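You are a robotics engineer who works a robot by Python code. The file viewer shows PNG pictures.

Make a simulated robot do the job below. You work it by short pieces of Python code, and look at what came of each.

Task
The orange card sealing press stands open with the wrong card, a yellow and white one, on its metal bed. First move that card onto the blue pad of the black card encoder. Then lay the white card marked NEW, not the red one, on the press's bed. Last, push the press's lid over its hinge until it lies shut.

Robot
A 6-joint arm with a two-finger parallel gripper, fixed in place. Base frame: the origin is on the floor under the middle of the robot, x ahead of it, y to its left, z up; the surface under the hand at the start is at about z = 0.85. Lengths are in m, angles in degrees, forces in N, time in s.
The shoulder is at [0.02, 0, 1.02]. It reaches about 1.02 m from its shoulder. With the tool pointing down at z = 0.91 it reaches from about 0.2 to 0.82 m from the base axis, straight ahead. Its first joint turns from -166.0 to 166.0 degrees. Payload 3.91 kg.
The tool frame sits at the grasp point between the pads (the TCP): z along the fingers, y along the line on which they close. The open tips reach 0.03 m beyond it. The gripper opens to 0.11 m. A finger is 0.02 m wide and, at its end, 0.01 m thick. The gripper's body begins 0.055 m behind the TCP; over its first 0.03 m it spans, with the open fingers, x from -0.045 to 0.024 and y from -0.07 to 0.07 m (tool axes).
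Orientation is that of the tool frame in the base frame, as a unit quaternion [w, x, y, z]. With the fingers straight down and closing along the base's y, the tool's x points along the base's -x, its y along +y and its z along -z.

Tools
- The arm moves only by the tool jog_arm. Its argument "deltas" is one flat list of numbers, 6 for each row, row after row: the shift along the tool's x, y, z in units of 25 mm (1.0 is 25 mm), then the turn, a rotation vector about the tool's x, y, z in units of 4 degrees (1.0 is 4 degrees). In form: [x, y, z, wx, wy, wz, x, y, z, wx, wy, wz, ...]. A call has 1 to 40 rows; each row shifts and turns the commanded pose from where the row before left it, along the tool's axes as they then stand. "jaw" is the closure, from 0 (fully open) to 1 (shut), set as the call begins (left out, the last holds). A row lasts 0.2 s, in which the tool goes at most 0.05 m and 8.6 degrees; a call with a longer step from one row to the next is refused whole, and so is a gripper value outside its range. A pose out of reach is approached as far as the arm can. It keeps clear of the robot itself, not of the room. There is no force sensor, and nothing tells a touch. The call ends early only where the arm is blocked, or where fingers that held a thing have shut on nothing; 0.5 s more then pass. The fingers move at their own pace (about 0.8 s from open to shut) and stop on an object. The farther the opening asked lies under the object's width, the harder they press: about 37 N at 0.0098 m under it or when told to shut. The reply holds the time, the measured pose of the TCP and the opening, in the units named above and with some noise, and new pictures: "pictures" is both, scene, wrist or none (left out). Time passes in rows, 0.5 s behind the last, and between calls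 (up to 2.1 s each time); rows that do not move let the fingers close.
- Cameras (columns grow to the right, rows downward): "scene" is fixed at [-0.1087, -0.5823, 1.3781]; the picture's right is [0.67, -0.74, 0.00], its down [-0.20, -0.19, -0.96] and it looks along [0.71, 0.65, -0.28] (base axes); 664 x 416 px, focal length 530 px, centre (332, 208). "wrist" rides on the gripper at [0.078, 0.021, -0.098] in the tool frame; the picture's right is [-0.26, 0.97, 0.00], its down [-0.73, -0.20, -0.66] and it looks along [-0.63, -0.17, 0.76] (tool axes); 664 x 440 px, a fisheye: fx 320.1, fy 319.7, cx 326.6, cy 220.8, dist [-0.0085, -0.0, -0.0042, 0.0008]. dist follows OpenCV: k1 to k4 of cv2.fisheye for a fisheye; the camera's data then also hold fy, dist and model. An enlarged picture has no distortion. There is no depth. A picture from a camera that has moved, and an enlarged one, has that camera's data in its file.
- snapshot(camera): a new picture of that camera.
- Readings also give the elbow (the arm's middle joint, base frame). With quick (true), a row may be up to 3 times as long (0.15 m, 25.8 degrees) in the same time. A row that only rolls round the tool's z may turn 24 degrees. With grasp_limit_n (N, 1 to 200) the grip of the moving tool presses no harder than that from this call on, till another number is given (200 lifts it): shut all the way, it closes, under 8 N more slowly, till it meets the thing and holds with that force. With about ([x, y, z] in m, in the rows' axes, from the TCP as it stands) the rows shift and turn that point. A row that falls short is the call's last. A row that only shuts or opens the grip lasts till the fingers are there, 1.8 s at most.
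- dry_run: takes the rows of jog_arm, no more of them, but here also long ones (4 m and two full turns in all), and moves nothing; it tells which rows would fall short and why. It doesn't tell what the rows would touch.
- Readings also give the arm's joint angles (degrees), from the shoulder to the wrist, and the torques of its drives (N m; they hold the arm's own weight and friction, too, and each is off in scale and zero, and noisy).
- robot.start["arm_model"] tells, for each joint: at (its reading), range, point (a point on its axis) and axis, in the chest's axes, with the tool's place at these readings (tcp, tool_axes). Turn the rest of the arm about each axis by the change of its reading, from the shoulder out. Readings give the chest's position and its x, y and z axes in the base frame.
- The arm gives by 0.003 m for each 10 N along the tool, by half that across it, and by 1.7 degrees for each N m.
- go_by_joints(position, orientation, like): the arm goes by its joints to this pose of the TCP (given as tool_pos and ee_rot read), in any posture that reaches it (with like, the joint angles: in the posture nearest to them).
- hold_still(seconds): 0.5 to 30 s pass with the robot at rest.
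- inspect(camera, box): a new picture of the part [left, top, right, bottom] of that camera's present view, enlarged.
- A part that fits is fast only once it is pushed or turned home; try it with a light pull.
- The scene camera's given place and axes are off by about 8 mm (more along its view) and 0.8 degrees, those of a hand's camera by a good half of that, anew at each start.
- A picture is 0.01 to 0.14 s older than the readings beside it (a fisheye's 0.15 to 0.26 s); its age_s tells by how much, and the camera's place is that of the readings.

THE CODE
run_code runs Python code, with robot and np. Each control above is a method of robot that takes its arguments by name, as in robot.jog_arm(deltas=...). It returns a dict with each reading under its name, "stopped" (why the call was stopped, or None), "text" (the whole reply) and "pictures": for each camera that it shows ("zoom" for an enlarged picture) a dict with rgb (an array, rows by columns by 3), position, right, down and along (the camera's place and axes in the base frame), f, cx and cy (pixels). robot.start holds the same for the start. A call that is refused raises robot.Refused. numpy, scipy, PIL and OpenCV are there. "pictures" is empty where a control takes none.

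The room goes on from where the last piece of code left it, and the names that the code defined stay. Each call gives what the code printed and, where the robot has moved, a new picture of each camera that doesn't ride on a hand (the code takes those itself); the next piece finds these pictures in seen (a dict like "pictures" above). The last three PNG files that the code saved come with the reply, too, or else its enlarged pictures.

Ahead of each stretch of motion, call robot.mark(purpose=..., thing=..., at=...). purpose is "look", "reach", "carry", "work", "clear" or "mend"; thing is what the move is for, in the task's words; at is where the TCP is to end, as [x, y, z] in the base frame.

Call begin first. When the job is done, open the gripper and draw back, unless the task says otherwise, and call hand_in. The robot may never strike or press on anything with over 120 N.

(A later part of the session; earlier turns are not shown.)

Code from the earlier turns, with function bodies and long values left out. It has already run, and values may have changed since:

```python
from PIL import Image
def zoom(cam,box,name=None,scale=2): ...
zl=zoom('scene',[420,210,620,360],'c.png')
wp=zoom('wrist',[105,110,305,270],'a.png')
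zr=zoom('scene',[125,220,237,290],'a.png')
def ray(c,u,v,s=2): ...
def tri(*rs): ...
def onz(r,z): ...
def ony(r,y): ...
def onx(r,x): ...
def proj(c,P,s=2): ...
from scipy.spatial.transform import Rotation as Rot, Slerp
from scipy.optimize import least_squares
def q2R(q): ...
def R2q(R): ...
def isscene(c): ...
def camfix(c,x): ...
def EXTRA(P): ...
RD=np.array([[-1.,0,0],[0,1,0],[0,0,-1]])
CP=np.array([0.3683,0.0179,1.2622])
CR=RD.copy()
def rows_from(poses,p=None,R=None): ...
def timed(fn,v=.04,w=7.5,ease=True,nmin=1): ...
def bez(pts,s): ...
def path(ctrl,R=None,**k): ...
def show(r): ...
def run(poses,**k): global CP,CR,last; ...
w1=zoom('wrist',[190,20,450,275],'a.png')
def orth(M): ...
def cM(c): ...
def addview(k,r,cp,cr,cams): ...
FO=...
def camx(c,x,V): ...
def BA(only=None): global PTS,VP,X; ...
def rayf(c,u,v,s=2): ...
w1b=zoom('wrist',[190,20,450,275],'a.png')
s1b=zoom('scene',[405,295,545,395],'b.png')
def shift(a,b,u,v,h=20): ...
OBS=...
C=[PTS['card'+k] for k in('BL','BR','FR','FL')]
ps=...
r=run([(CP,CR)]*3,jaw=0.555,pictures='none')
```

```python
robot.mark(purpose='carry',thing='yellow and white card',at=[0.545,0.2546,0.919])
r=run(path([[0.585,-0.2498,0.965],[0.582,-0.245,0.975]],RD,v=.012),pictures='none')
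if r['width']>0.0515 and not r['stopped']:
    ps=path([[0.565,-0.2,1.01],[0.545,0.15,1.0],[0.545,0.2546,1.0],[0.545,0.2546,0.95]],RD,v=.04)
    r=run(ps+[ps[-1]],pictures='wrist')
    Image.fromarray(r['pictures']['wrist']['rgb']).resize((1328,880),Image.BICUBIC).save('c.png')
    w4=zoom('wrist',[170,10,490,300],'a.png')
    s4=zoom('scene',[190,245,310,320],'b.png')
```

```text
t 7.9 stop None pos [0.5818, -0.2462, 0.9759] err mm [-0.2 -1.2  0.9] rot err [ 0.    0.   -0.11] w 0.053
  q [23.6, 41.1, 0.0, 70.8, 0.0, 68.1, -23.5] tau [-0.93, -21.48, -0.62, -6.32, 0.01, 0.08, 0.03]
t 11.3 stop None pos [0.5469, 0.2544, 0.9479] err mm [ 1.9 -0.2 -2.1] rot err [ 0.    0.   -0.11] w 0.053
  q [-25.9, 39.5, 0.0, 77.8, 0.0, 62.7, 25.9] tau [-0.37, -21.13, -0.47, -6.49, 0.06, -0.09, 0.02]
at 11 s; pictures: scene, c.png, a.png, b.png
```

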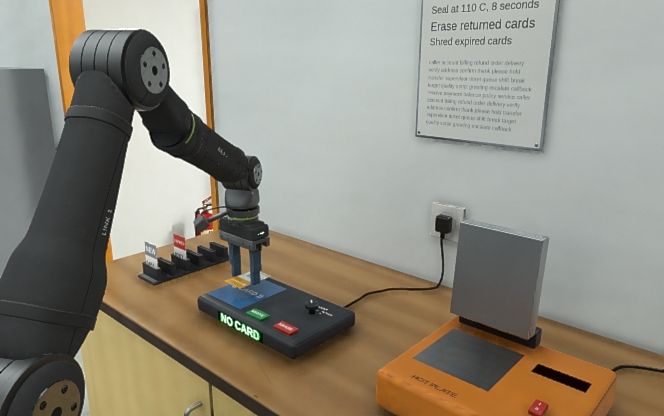

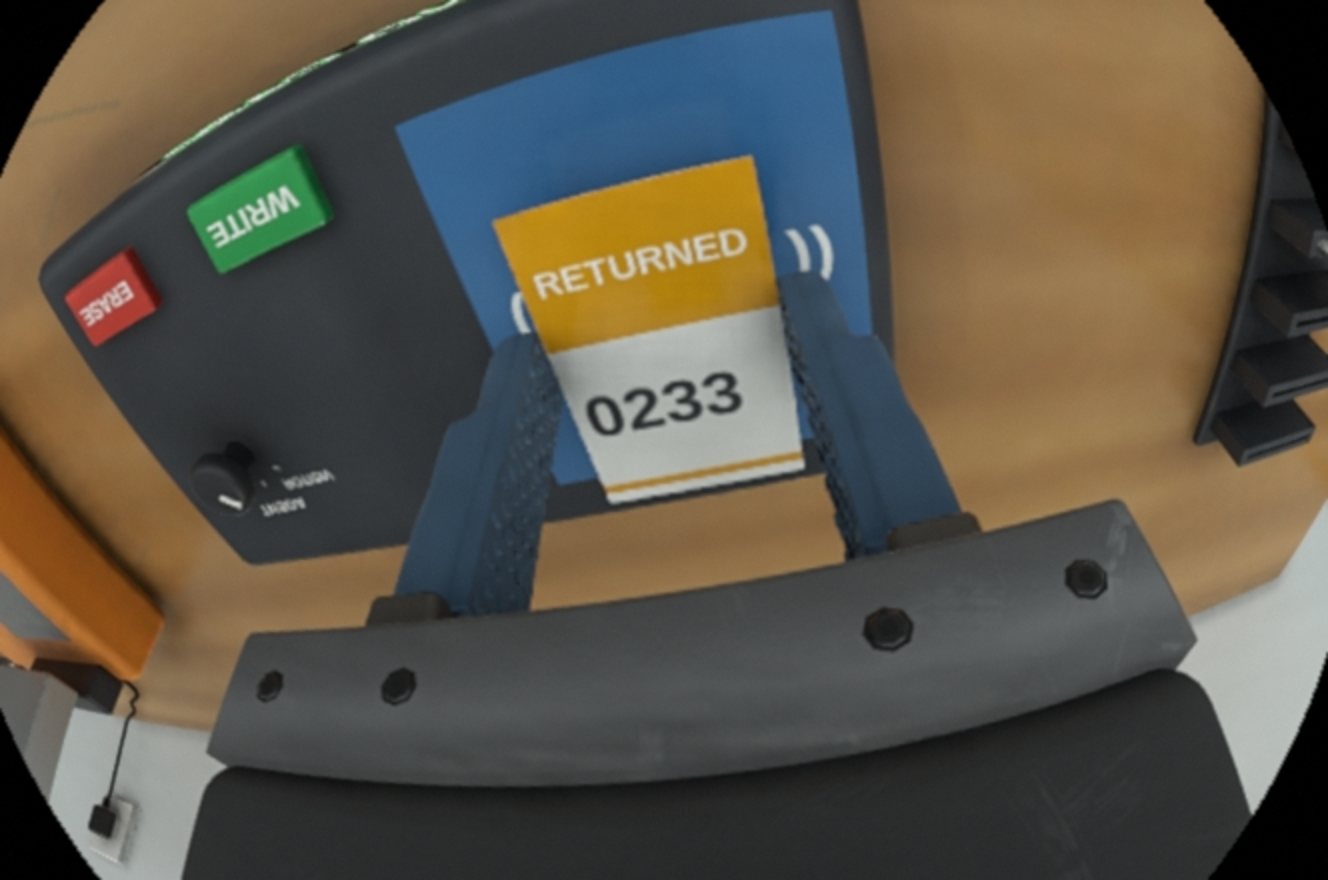

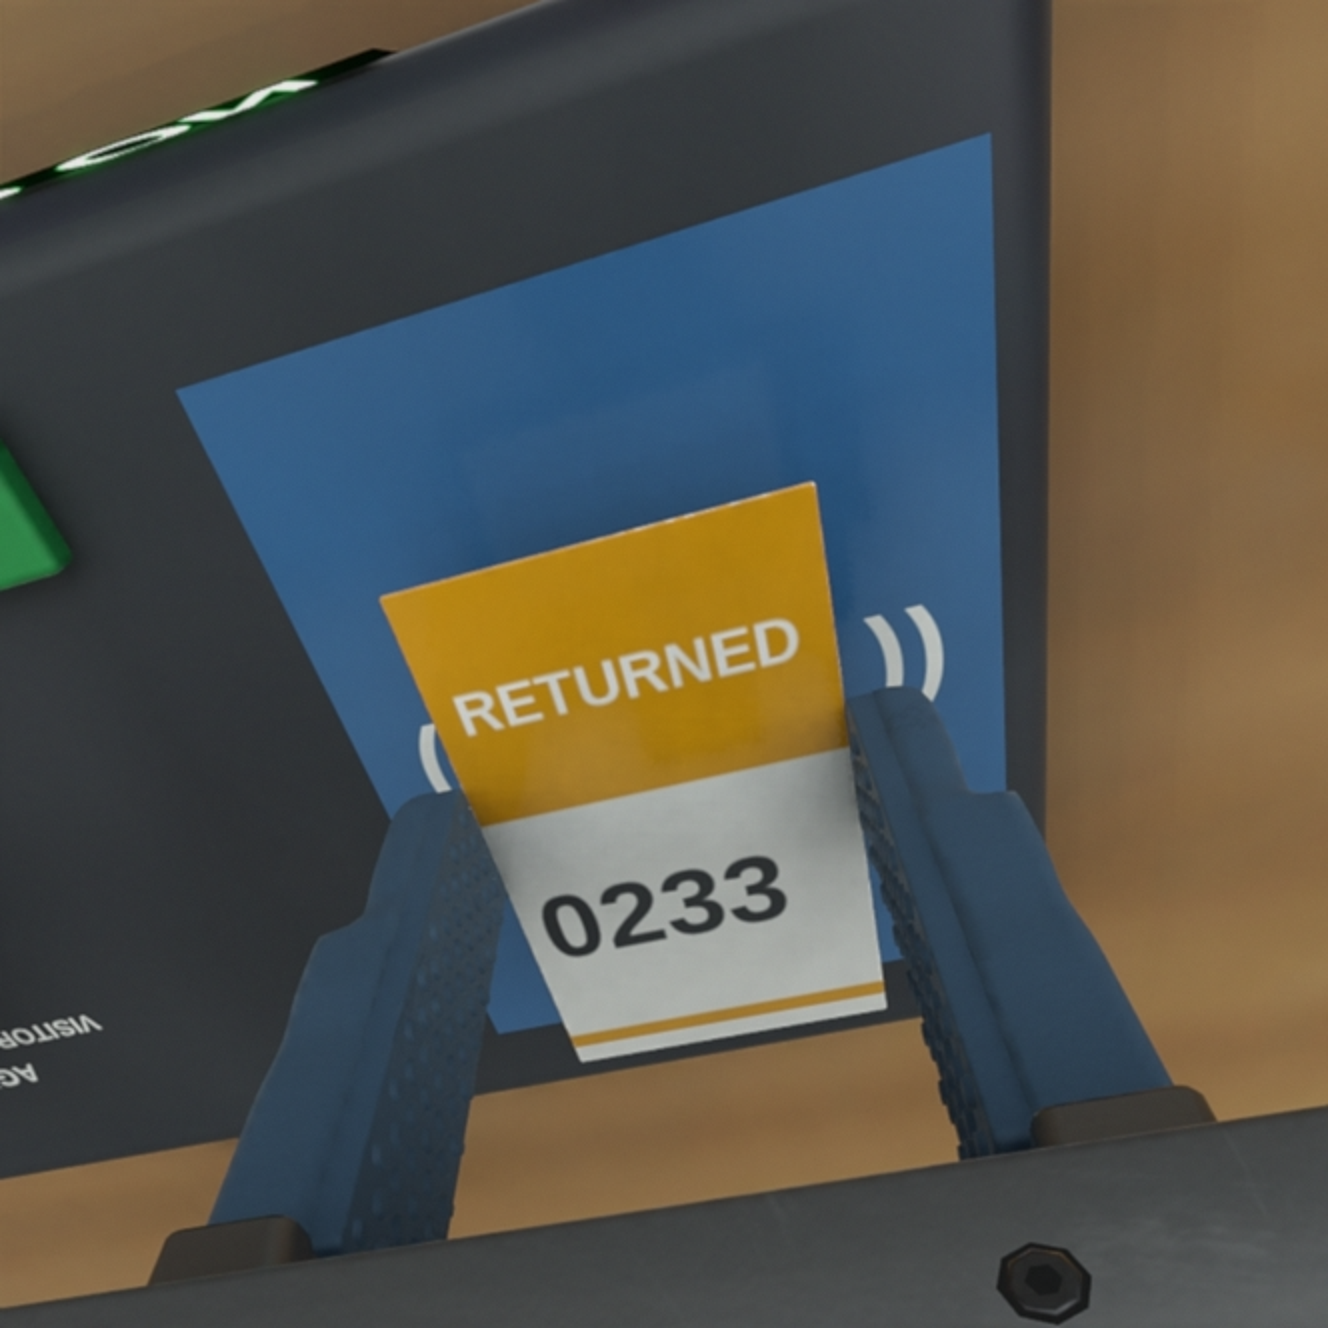

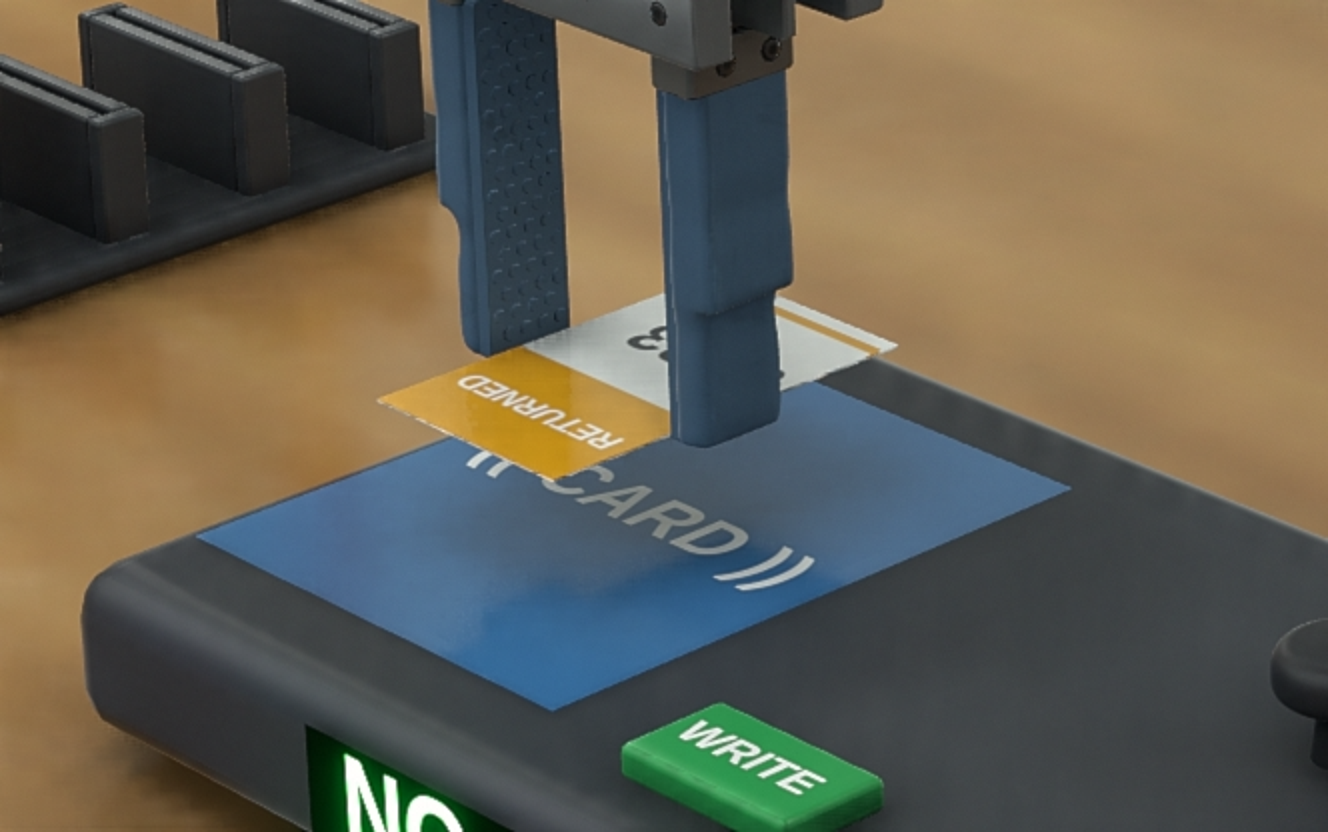

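```python
addview(2,r,CP,CR,[w4,s4])
OBS+=[('padFL',w4,991,132),('padFR',w4,176,390),('padBR',w4,498,1034),('padBR',s4,1072,488)]
FO+=[(s4,1,1,488,358)]
BA(('pad','new','red','bedFL'))
def Rrack(a):
    a=np.radians(a);return np.stack([[np.sin(a),0,np.cos(a)],[0,-1,0],[np.cos(a),0,-np.sin(a)]],1)
def Rbed(a):
    a=np.radians(a);return np.stack([[-np.cos(a),0,-np.sin(a)],[0,1,0],[np.sin(a),0,-np.cos(a)]],1)
AM=robot.start['arm_model'];CH=np.array([0,0,1.02])
def FK(q):
    R=np.eye(3);t=np.zeros(3);pts=[]
    for i in range(7):
        pt=np.array(AM['point'][i]);pts.append(R@pt+t+CH)
        if i==2: continue
        ax=np.array(AM['axis'][i]);Ri=Rot.from_rotvec(ax/np.linalg.norm(ax)*np.radians(q[i]-AM['at'][i])).as_matrix()
        t=t+R@(pt-Ri@pt);R=R@Ri
    return R@np.array(AM['tcp'])+t+CH,R@np.array(AM['tool_axes']).T,pts
def IK(p,R,q0):
    def f(x):
        a,b,_=FK(np.insert(x,2,0));return np.r_[(a-p)*5,Rot.from_matrix(orth(b@R.T)).as_rotvec()]
    s=least_squares(f,np.delete(np.array(q0,float),2));return np.insert(s.x,2,0).round(1),s.cost
for a in (20,30,40,50):
    R=Rrack(a);p=np.array([.493,.549,.925])-R[:,2]*.027
    for q0 in ([-60,50,0,80,90,60,90],[-60,50,0,80,-90,60,90],[-60,50,0,80,90,-60,-90]):
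        q,c=IK(p,R,q0);print(a,q,round(c,6),FK(q)[2][5])
for a in (20,30,40):
    R=Rbed(a);p=np.array([.565,-.251,.922])-R[:,2]*.027;print(a,IK(p,R,[24,40,0,80,0,40,-24]))
```

```text
big padBR 2 False [-0.2661  3.4775]
finger 0 True [0.2105 4.0047]
finger 0 False [-4.0768 -3.6474]
finger 2 True [ 4.1382 -7.7246]
cost 31.987319876654464 66
[-0.0003 -0.0047 -0.0098] [-0.2292  0.4472 -0.1015] [-0.0026 -0.0042  0.0045] [-0.1602  0.3171 -0.4676] [-0.0001  0.0009 -0.    ]
view 0 [-0.0002 -0.     -0.0001] [-0.0281  0.0653 -0.0515]
view 1 [-0.0001  0.0001 -0.0006] [ 0.0046 -0.0039  0.0163]
view 2 [ 0.0003 -0.0001  0.0006] [-0.0869 -0.0776  0.0801]
bedFL [ 0.5257 -0.1862  0.9192] [0.0006 0.0005 0.0009]
newTL [0.4928 0.5775 0.9405] [0.0016 0.0027 0.0016]
newTR [0.4926 0.5226 0.941 ] [0.0015 0.0024 0.0015]
padBL [0.616  0.3103 0.8873] [0.0009 0.0008 0.001 ]
padBR [0.6155 0.2002 0.8872] [0.0007 0.0006 0.0009]
padFL [0.4854 0.3098 0.8873] [0.0006 0.0006 0.001 ]
padFR [0.4856 0.2007 0.8873] [0.0006 0.0005 0.0009]
redTL [0.5724 0.5759 0.9409] [0.002  0.0031 0.0018]
redTR [0.5732 0.523  0.9407] [0.0018 0.0027 0.0017]
20 [-65.1  54.3   0.   76.8  89.9 -58.5 126.6] 0.0 [0.2749 0.549  1.0039]
20 [-65.1  54.3   0.   76.8 -90.1  58.5 -53.4] 0.0 [0.275  0.5489 1.0039]
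20 [ -65.1   54.3    0.    76.8   89.9  -58.5 -233.4] 0.0 [0.2749 0.549  1.0039]
30 [-63.6  51.6   0.   75.2 102.4 -52.6 115.4] 0.0 [0.2925 0.5489 1.0408]
30 [-63.6  51.6   0.   75.2 -77.6  52.6 -64.6] 0.0 [0.2926 0.5488 1.0408]
30 [ -63.6   51.6    0.    75.2  102.4  -52.6 -244.6] 0.0 [0.2925 0.5489 1.0408]
40 [-61.7  49.9   0.   72.5 117.3 -49.4 101.7] 0.0 [0.3157 0.549  1.0739]
40 [-61.7  49.9   0.   72.5 -62.7  49.4 -78.4] 0.0 [0.3157 0.549  1.0738]
40 [ -61.7   49.9    0.    72.5  117.3  -49.4 -258.3] 0.0 [0.3157 0.549  1.0739]
50 [-59.5  49.2   0.   68.8 133.4 -49.6  86.9] 0.0 [0.3435 0.5492 1.1029]
50 [-59.5  49.2   0.   68.8 -46.6  49.6 -93.1] 0.0 [0.3436 0.5491 1.1029]
50 [ -59.5   49.2    0.    68.8  133.4  -49.6 -273.1] 0.0 [0.3435 0.5492 1.1029]
20 (array([ 28.3,  34.2,   0. ,  89.1,  14.7,  39.9, -38.2]), np.float64(5.309379044533155e-15))
30 (array([ 30.3,  32.3,   0. ,  95.4,  30.9,  29.4, -54.4]), np.float64(2.501360782344025e-14))
40 (array([ 32.4,  31.7,   0. , 101. ,  60.6,  23.3, -84.3]), np.float64(6.742327830915424e-24))
at 11 s; pictures: none, as the robot has not moved
```

```python
robot.mark(purpose='carry',thing='yellow and white card',at=[0.545,0.255,0.9175])
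ps=path([[0.544,0.2552,0.92]],RD,v=.014)+[(np.array([0.544,0.2552,0.918]),RD)]
r=run(ps,pictures='none')
robot.mark(purpose='clear',thing='yellow and white card',at=[0.545,0.255,0.9175])
r=run([(CP,CR)],jaw=0.31,pictures='none')
s5=zoom('scene',[190,255,340,350],'b.png')
print('slot top',onx(rayf(zr,388,575),0.493),'slot foot',onx(rayf(zr,415,715),0.493))
A=25
RR=Rrack(A)
corner=np.array([.01,0,.03])
G=np.array([.493+.003,.550,.924])-RR@corner
PRE=G-RR[:,2]*.04
qa=np.array(r['joint angles']);qb,_=IK(PRE,RR,[-63,52,0,75,-80,55,-60]);print(G,PRE,qb)
def jpath(ctrl,R1,qa,qb,s0=0,s1=1,**k):
    pts=[CP.copy()]+list(ctrl)
    ea=Rot.from_matrix(orth(FK(qa)[1]).T@CR).as_rotvec();eb=Rot.from_matrix(orth(FK(qb)[1]).T@R1).as_rotvec()
    def fn(s):
        u=np.clip((s-s0)/(s1-s0),0,1);u=.5*u+.5*u*u*(3-2*u)
        return bez(pts,s),orth(FK(qa+(qb-qa)*u)[1])@Rot.from_rotvec(ea*(1-u)+eb*u).as_matrix()
    return timed(fn,**k)
ps=jpath([[0.544,0.255,1.04],[0.45,0.36,1.06],[0.37,0.55,1.0],PRE],RR,qa,qb,.07,.95,v=.035,w=8)
print(len(ps),robot.dry_run(deltas=rows_from(ps))['text'])
for p_,R_ in ps: print(p_,p_+R_@[0,.045,.03],p_+R_@[0,-.045,.03])
```

```text
t 12.5 stop None pos [0.5447, 0.2553, 0.919] err mm [0.7 0.1 1. ] rot err [ 0.    0.   -0.11] w 0.0531
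  q [-25.9, 41.4, 0.0, 79.3, 0.0, 59.3, 26.0] tau [-0.64, -17.79, -0.48, -5.26, 0.09, -0.33, 0.02]
t 13.3 stop None pos [0.545, 0.2557, 0.919] err mm [1.  0.5 1. ] rot err [ 0.    0.   -0.11] w 0.0758
  q [-26.0, 41.5, 0.0, 79.2, 0.0, 59.3, 26.0] tau [-0.11, -18.05, -0.63, -4.42, -0.09, 0.17, 0.04]
slot top [0.493  0.5264 0.8821] slot foot [0.493  0.5209 0.8526]
[0.4646 0.55   0.9276] [0.4283 0.55   0.9445] [-68.   50.5   0.   79.2 -82.7  57.9 -57.3]
26 every row is in reach
[0.5435 0.2557 0.9319] [0.5435 0.3007 0.9019] [0.5435 0.2107 0.9019]
[0.5396 0.2603 0.9575] [0.5381 0.3048 0.9268] [0.5415 0.2149 0.9281]
[0.5329 0.2687 0.9775] [0.5263 0.3111 0.9445] [0.5411 0.2225 0.9507]
[0.5255 0.2785 0.9911] [0.5143 0.3179 0.9558] [0.54   0.2324 0.9668]
[0.5179 0.2889 1.0009] [0.5023 0.3247 0.9635] [0.5385 0.2439 0.9793]
[0.5101 0.3    1.0084] [0.4908 0.3315 0.9689] [0.5367 0.2569 0.9894]
[0.5023 0.3116 1.014 ] [0.4798 0.3382 0.9726] [0.5344 0.2712 0.9977]
[0.4946 0.3236 1.0181] [0.4695 0.3447 0.9752] [0.5317 0.2867 1.0045]
[0.4869 0.3359 1.0211] [0.4599 0.3512 0.9768] [0.5285 0.3032 1.0099]
[0.4792 0.3485 1.0231] [0.4512 0.3578 0.9777] [0.5247 0.3207 1.0141]
[0.4717 0.3615 1.0241] [0.4434 0.3644 0.9781] [0.5204 0.339  1.0172]
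[0.4644 0.3747 1.0243] [0.4366 0.3712 0.9781] [0.5155 0.358  1.0192]
[0.4572 0.3882 1.0238] [0.4307 0.3782 0.9777] [0.5101 0.3775 1.0201]
[0.4502 0.4018 1.0225] [0.4258 0.3857 0.977 ] [0.5041 0.3974 1.02  ]
[0.4435 0.4157 1.0206] [0.422  0.3937 0.9761] [0.4975 0.4176 1.0188]
[0.4371 0.4298 1.0179] [0.4191 0.4023 0.975 ] [0.4906 0.4379 1.0166]
[0.4311 0.4441 1.0146] [0.4173 0.4116 0.9736] [0.4833 0.4582 1.0133]
[0.4255 0.4584 1.0105] [0.4164 0.4216 0.972 ] [0.4757 0.4783 1.0089]
[0.4204 0.4729 1.0057] [0.4165 0.4324 0.9701] [0.4682 0.4981 1.0033]
[0.4161 0.4873 1.    ] [0.4177 0.444  0.9677] [0.4608 0.5175 0.9965]
[0.4127 0.5017 0.9934] [0.4199 0.4564 0.9648] [0.454  0.5362 0.9884]
[0.4106 0.5158 0.9856] [0.4236 0.4694 0.961 ] [0.4481 0.5541 0.9788]
[0.4104 0.5294 0.9762] [0.4292 0.4828 0.9561] [0.444  0.5708 0.9673]
[0.4138 0.5417 0.9643] [0.438  0.4958 0.9489] [0.4432 0.5856 0.9531]
[0.4206 0.5484 0.953 ] [0.4478 0.5034 0.9403] [0.4478 0.5934 0.9403]
[0.4283 0.55   0.9445] [0.4555 0.505  0.9318] [0.4555 0.595  0.9318]
at 13 s; pictures: scene, b.png
```

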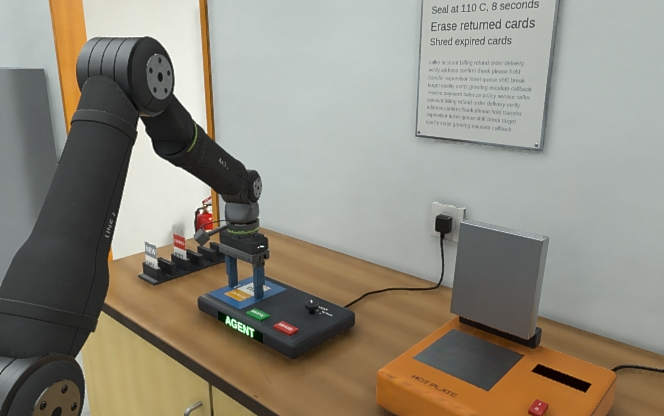

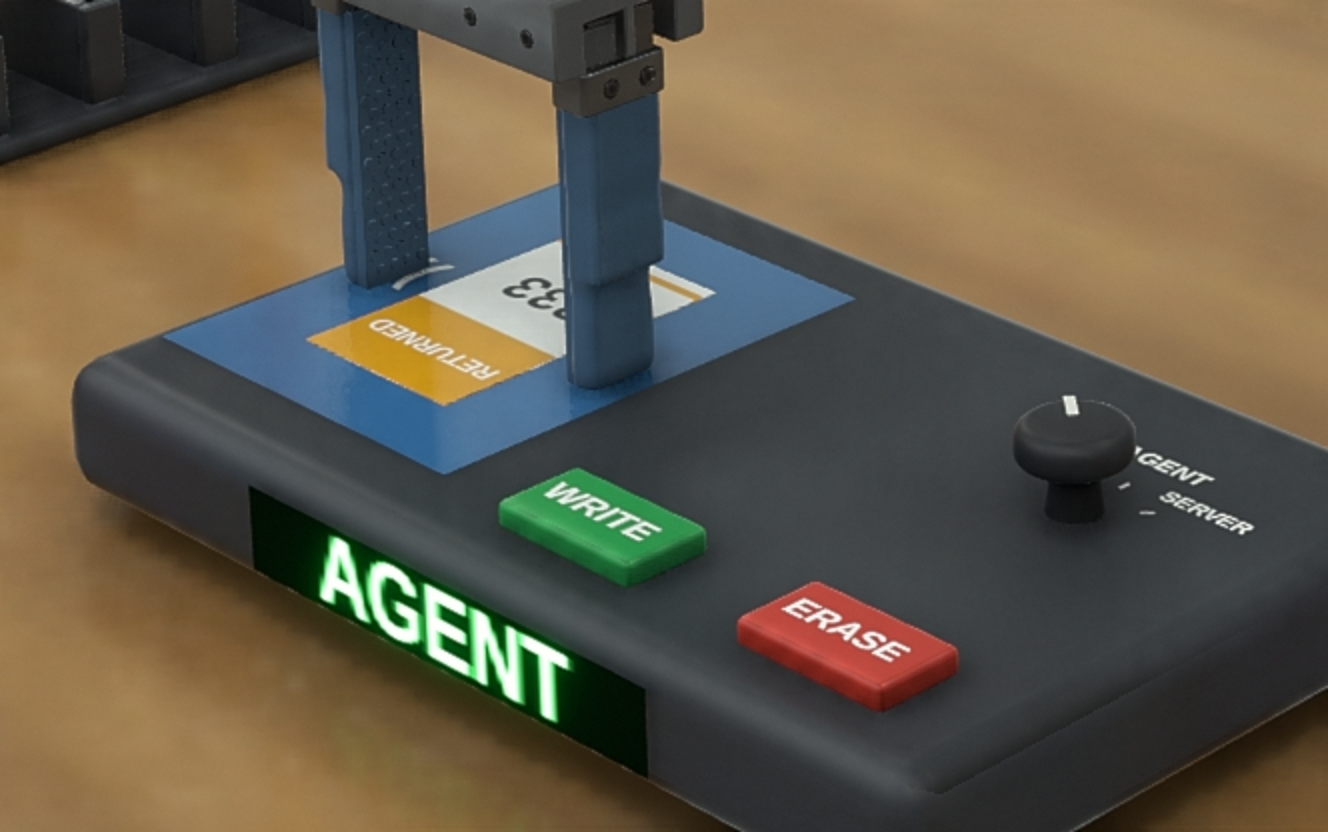

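```python
robot.mark(purpose='reach',thing='white card marked NEW',at=[float(a) for a in G])
r=run(ps+[ps[-1]]*2,pictures='wrist')
Image.fromarray(r['pictures']['wrist']['rgb']).resize((1328,880),Image.BICUBIC).save('c.png')
w6=zoom('wrist',[190,10,450,260],'a.png')
```

```text
t 19.0 stop None pos [0.4306, 0.5488, 0.9446] err mm [ 2.2677 -1.2     0.0798] rot err [ 0.1  -0.09  0.06] w 0.076
  q [-67.8, 50.6, 0.0, 79.4, -83.1, 57.7, -56.9] tau [-0.93, -23.48, -0.61, -5.31, -0.87, 0.51, 0.08]
at 19 s; pictures: scene, c.png, a.png
```

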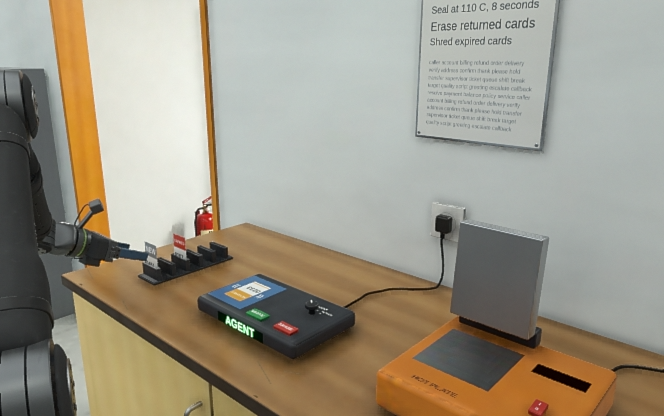

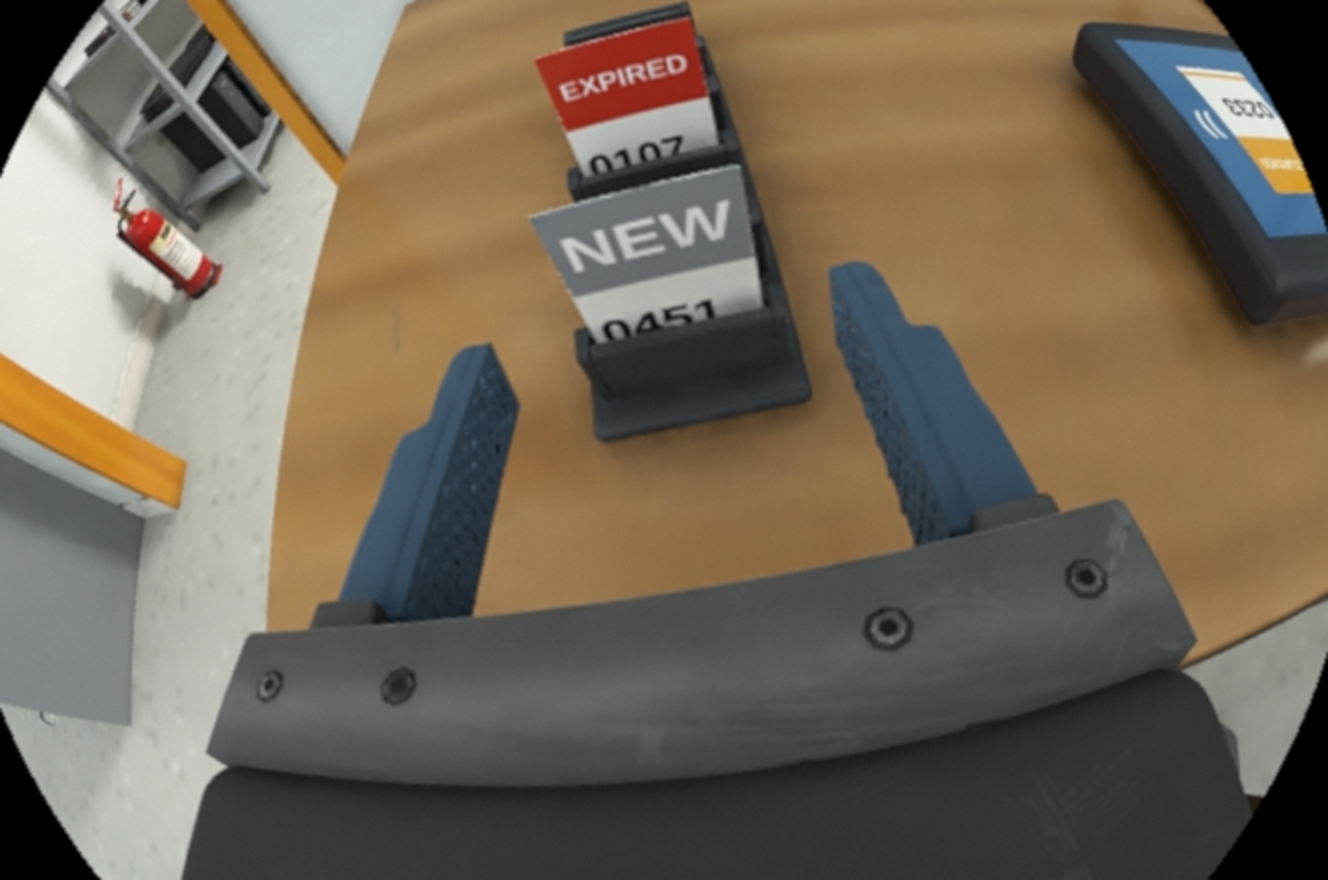

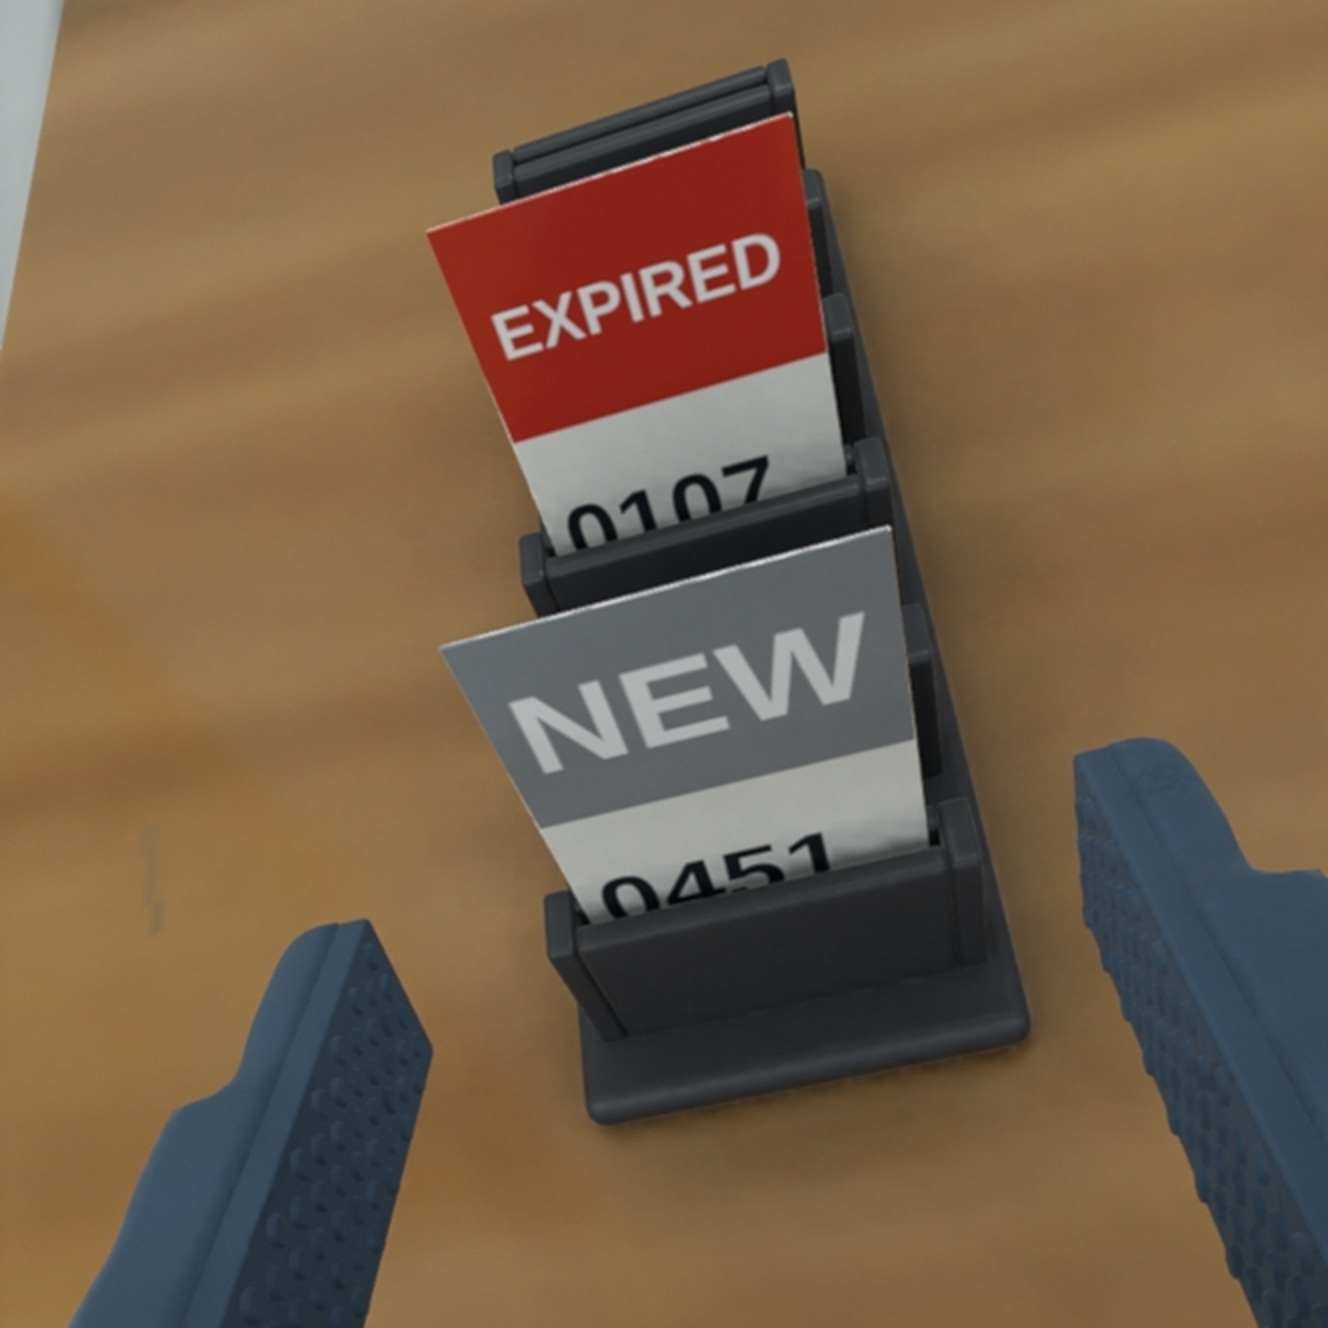

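```python
s6=zoom('scene',[95,220,207,290],'a.png')
addview(3,r,CP,CR,[w6,s6])
OBS+=[('newTL',w6,440,649),('newTR',w6,891,528),('redTL',w6,427,234),('redTR',w6,792,114),('newML',w6,541,829),('newMR',w6,915,738),('newML',zr,243,409),('newMR',zr,379,471)]
FO+=[(w6,1,-1,369,918),(w6,-1,-1,434,1052),(w6,1,1,1074,755)]
BA(('new','red','bedFL'))
print(np.linalg.norm(PTS['newTL']-PTS['newTR']))
T,R=VP[3]
for sy in(1,-1):
    for sx in (1,-1): print(sx,sy,proj(camx(s6,X,VP),T+R@[sx*.01,sy*.039,.03]))
```

```text
big padBR 2 False [-0.2969  3.7802]
finger 0 False [-4.0338 -5.0162]
finger 2 True [ 3.7302 -6.4549]
cost 39.616556713873386 82
[-0.0012 -0.0044 -0.0101] [-0.1037  0.5185 -0.0526] [-0.0024 -0.0043  0.0033] [-0.2493  0.3671 -0.3841] [-0.0001  0.0009 -0.0014]
view 0 [-0.0002 -0.0002  0.    ] [ 0.0118  0.0931 -0.0905]
view 1 [-0.0001  0.0003 -0.0006] [ 0.0228 -0.001  -0.0067]
view 2 [0.0009 0.     0.0014] [-0.0842 -0.0887  0.072 ]
view 3 [-0.0006 -0.0001 -0.0009] [-0.0003  0.0516 -0.0122]
bedFL [ 0.5259 -0.186   0.9205] [0.0006 0.0005 0.0008]
newML [0.4926 0.5769 0.9085] [0.0009 0.0007 0.001 ]
newMR [0.4924 0.5229 0.9092] [0.0008 0.0006 0.0009]
newTL [0.4937 0.577  0.9436] [0.0009 0.0007 0.0009]
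newTR [0.4937 0.5227 0.9438] [0.0008 0.0006 0.0008]
redTL [0.5745 0.5774 0.9433] [0.001  0.0007 0.0009]
redTR [0.5744 0.5231 0.9436] [0.0009 0.0006 0.0008]
0.05432154431533248
1 1 [615.3281 384.8057]
-1 1 [584.6087 482.2741]
1 -1 [417.0814 292.6774]
-1 -1 [387.3973 386.3016]
at 19 s; pictures: a.png
```

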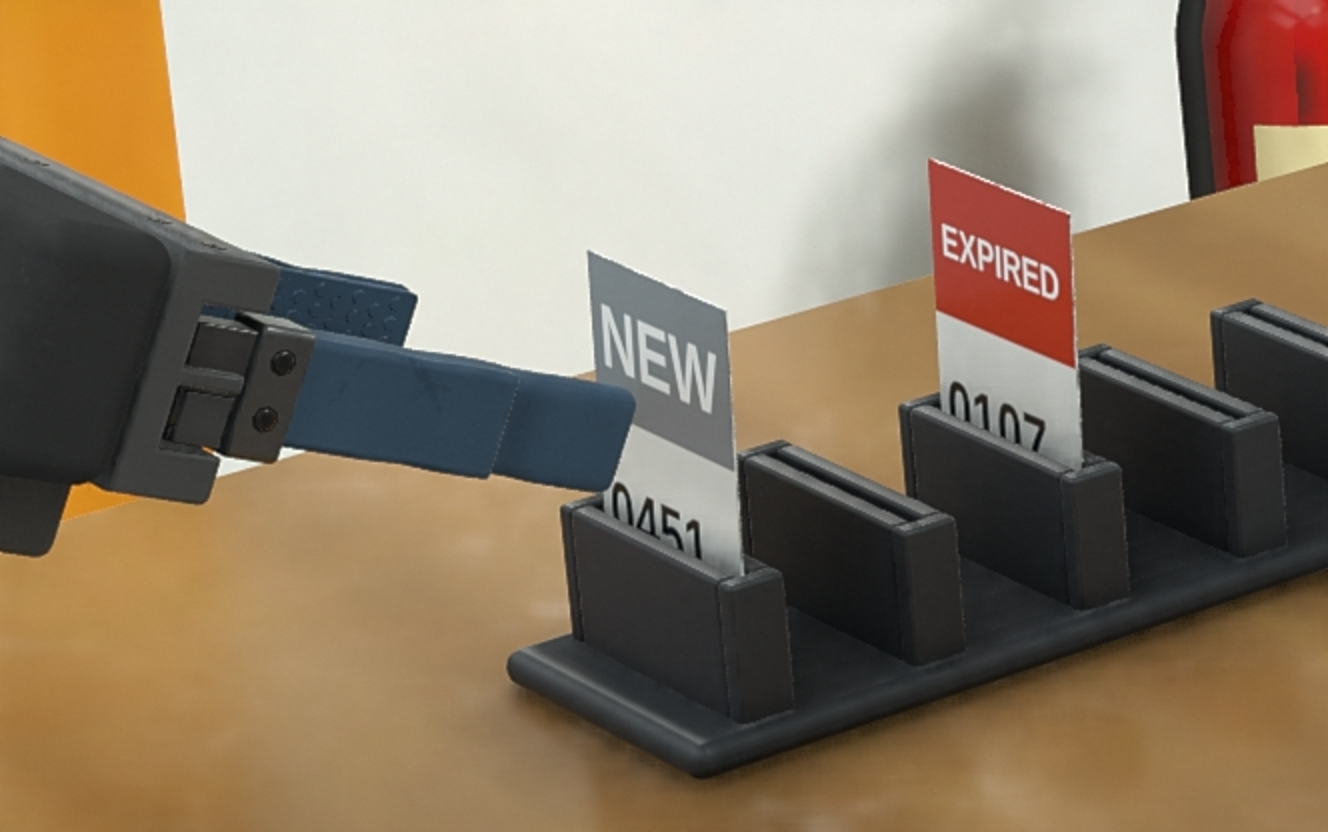

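```python
G=np.array([.4975,.55,.924])-RR@[.01,0,.029]-[.0015,-.001,0]
robot.mark(purpose='reach',thing='white card marked NEW',at=[float(a) for a in G])
ps=path([G],RR,v=.016)
r=run(ps+[ps[-1]],jaw=0.42,pictures='none')
w7=zoom('wrist',[220,90,440,290],'a.png')
s7=zoom('scene',[95,220,207,290],'b.png')
print(np.array(r['tool_pos'])+q2R(r['ee_rot'])@[.01,0,.029])
```

```text
t 20.3 stop None pos [0.4672, 0.5518, 0.9277] err mm [1.7091 0.8    0.5071] rot err [ 0.   -0.09  0.  ] w 0.0643
  q [-64.6, 53.8, 0.0, 75.9, -84.7, 55.3, -57.6] tau [-0.85, -24.29, -0.69, -5.3, -0.9, 0.48, 0.06]
[0.4977 0.5518 0.9246]
at 20 s; pictures: scene, a.png, b.png
```

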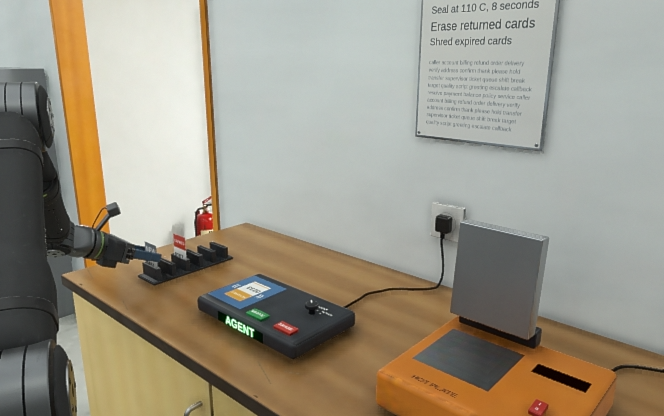

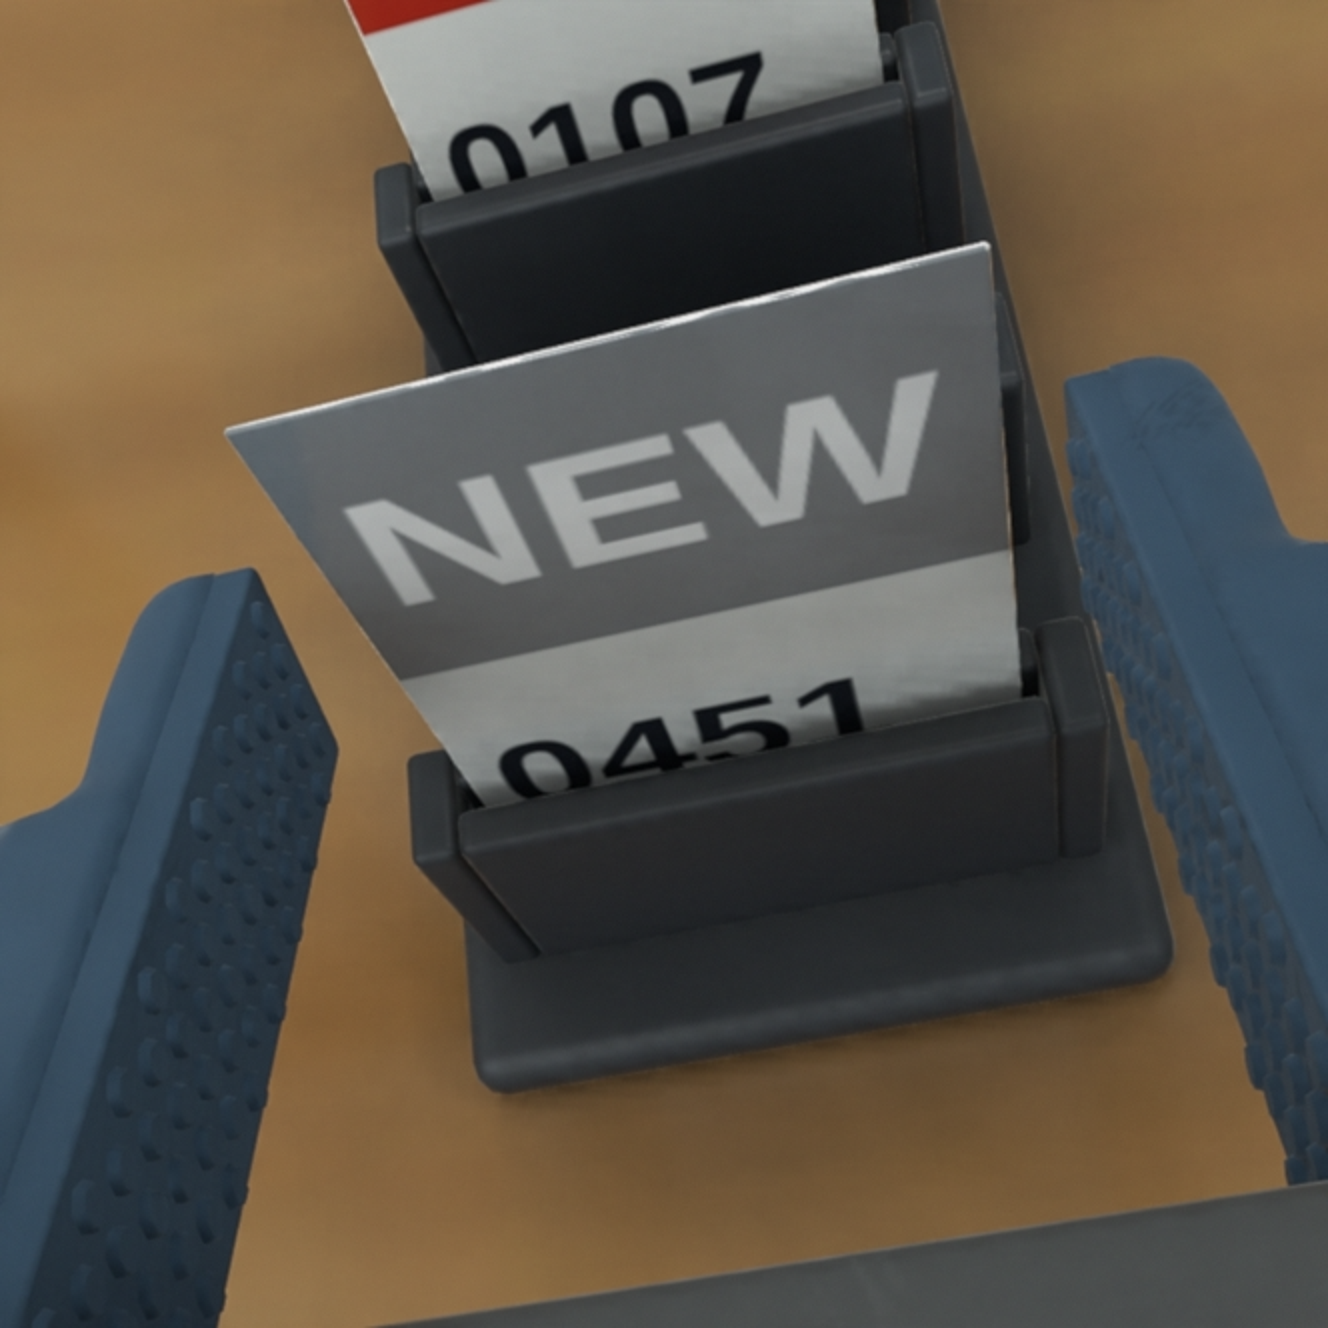

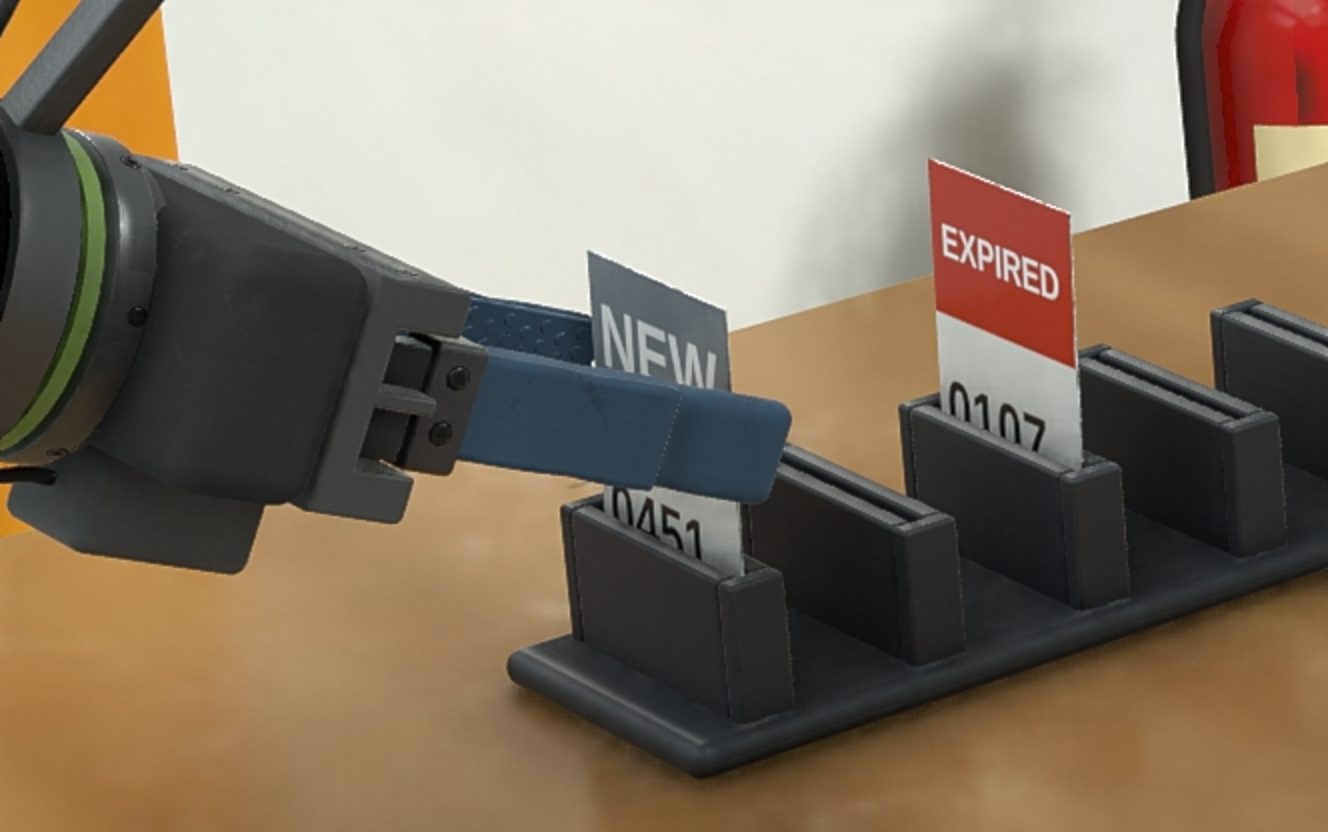

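```python
def cardpose(c,pix,t0=(-.01,0,.03)):
    # card frame: x toward header, y = tool y, z = away from the hand
    mod={'TL':(.0428,-.027,0),'TR':(.0428,.027,0),'ML':(.0085,-.027,0),'MR':(.0085,.027,0),'BL':(-.0428,-.027,0),'BR':(-.0428,.027,0)}
    c=dict(c);c['view']='t';cc=camx(c,X,{'t':(np.zeros(3),np.eye(3))})
    f=lambda x:np.concatenate([proj(cc,x[:3]+Rot.from_rotvec(x[3:]).apply(mod[k]))-v for k,v in pix.items()])
    s=least_squares(f,np.r_[t0,0,np.radians(25),0],x_scale=1e-3)
    Rc=Rot.from_rotvec(s.x[3:]).as_matrix()
    print('card in tool',s.x[:3],np.degrees(s.x[3:]),'res',s.fun.round(1),'corner in card',Rc.T@(np.array([.01,0,.029])-s.x[:3]))
    return s.x[:3],Rc
tc,Rc=cardpose(w7,dict(TL=(225,434),TR=(991,247),ML=(400,681),MR=(1010,548)))
d=(Rc.T@(np.array([.01,0,.029])-tc))[2]
if 0.0025<d<0.007:
    r=run([(CP+[0,-.0008,0],CR)]*3,jaw=0.555,pictures='none')
    w8=zoom('wrist',[220,90,440,290],'a.png')
    s8=zoom('scene',[95,220,207,290],'b.png')
```

```text
card in tool [-0.0133  0.0007  0.0343] [ 0.026  22.6071 -0.003 ] res [ 1.5  0.3 -1.2  0.1 -2.5 -0.2  2.1 -0.2] corner in card [ 0.0236 -0.0007  0.004 ]
t 21.5 stop None pos [0.4664, 0.5495, 0.9268] err mm [ 0.9091 -0.7    -0.3929] rot err [ 0.1  -0.09  0.06] w 0.0532
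  q [-64.6, 53.6, 0.0, 76.2, -84.8, 55.3, -57.5] tau [-0.71, -23.88, -0.64, -5.68, -0.86, 0.56, 0.08]
at 22 s; pictures: scene, a.png, b.png
```

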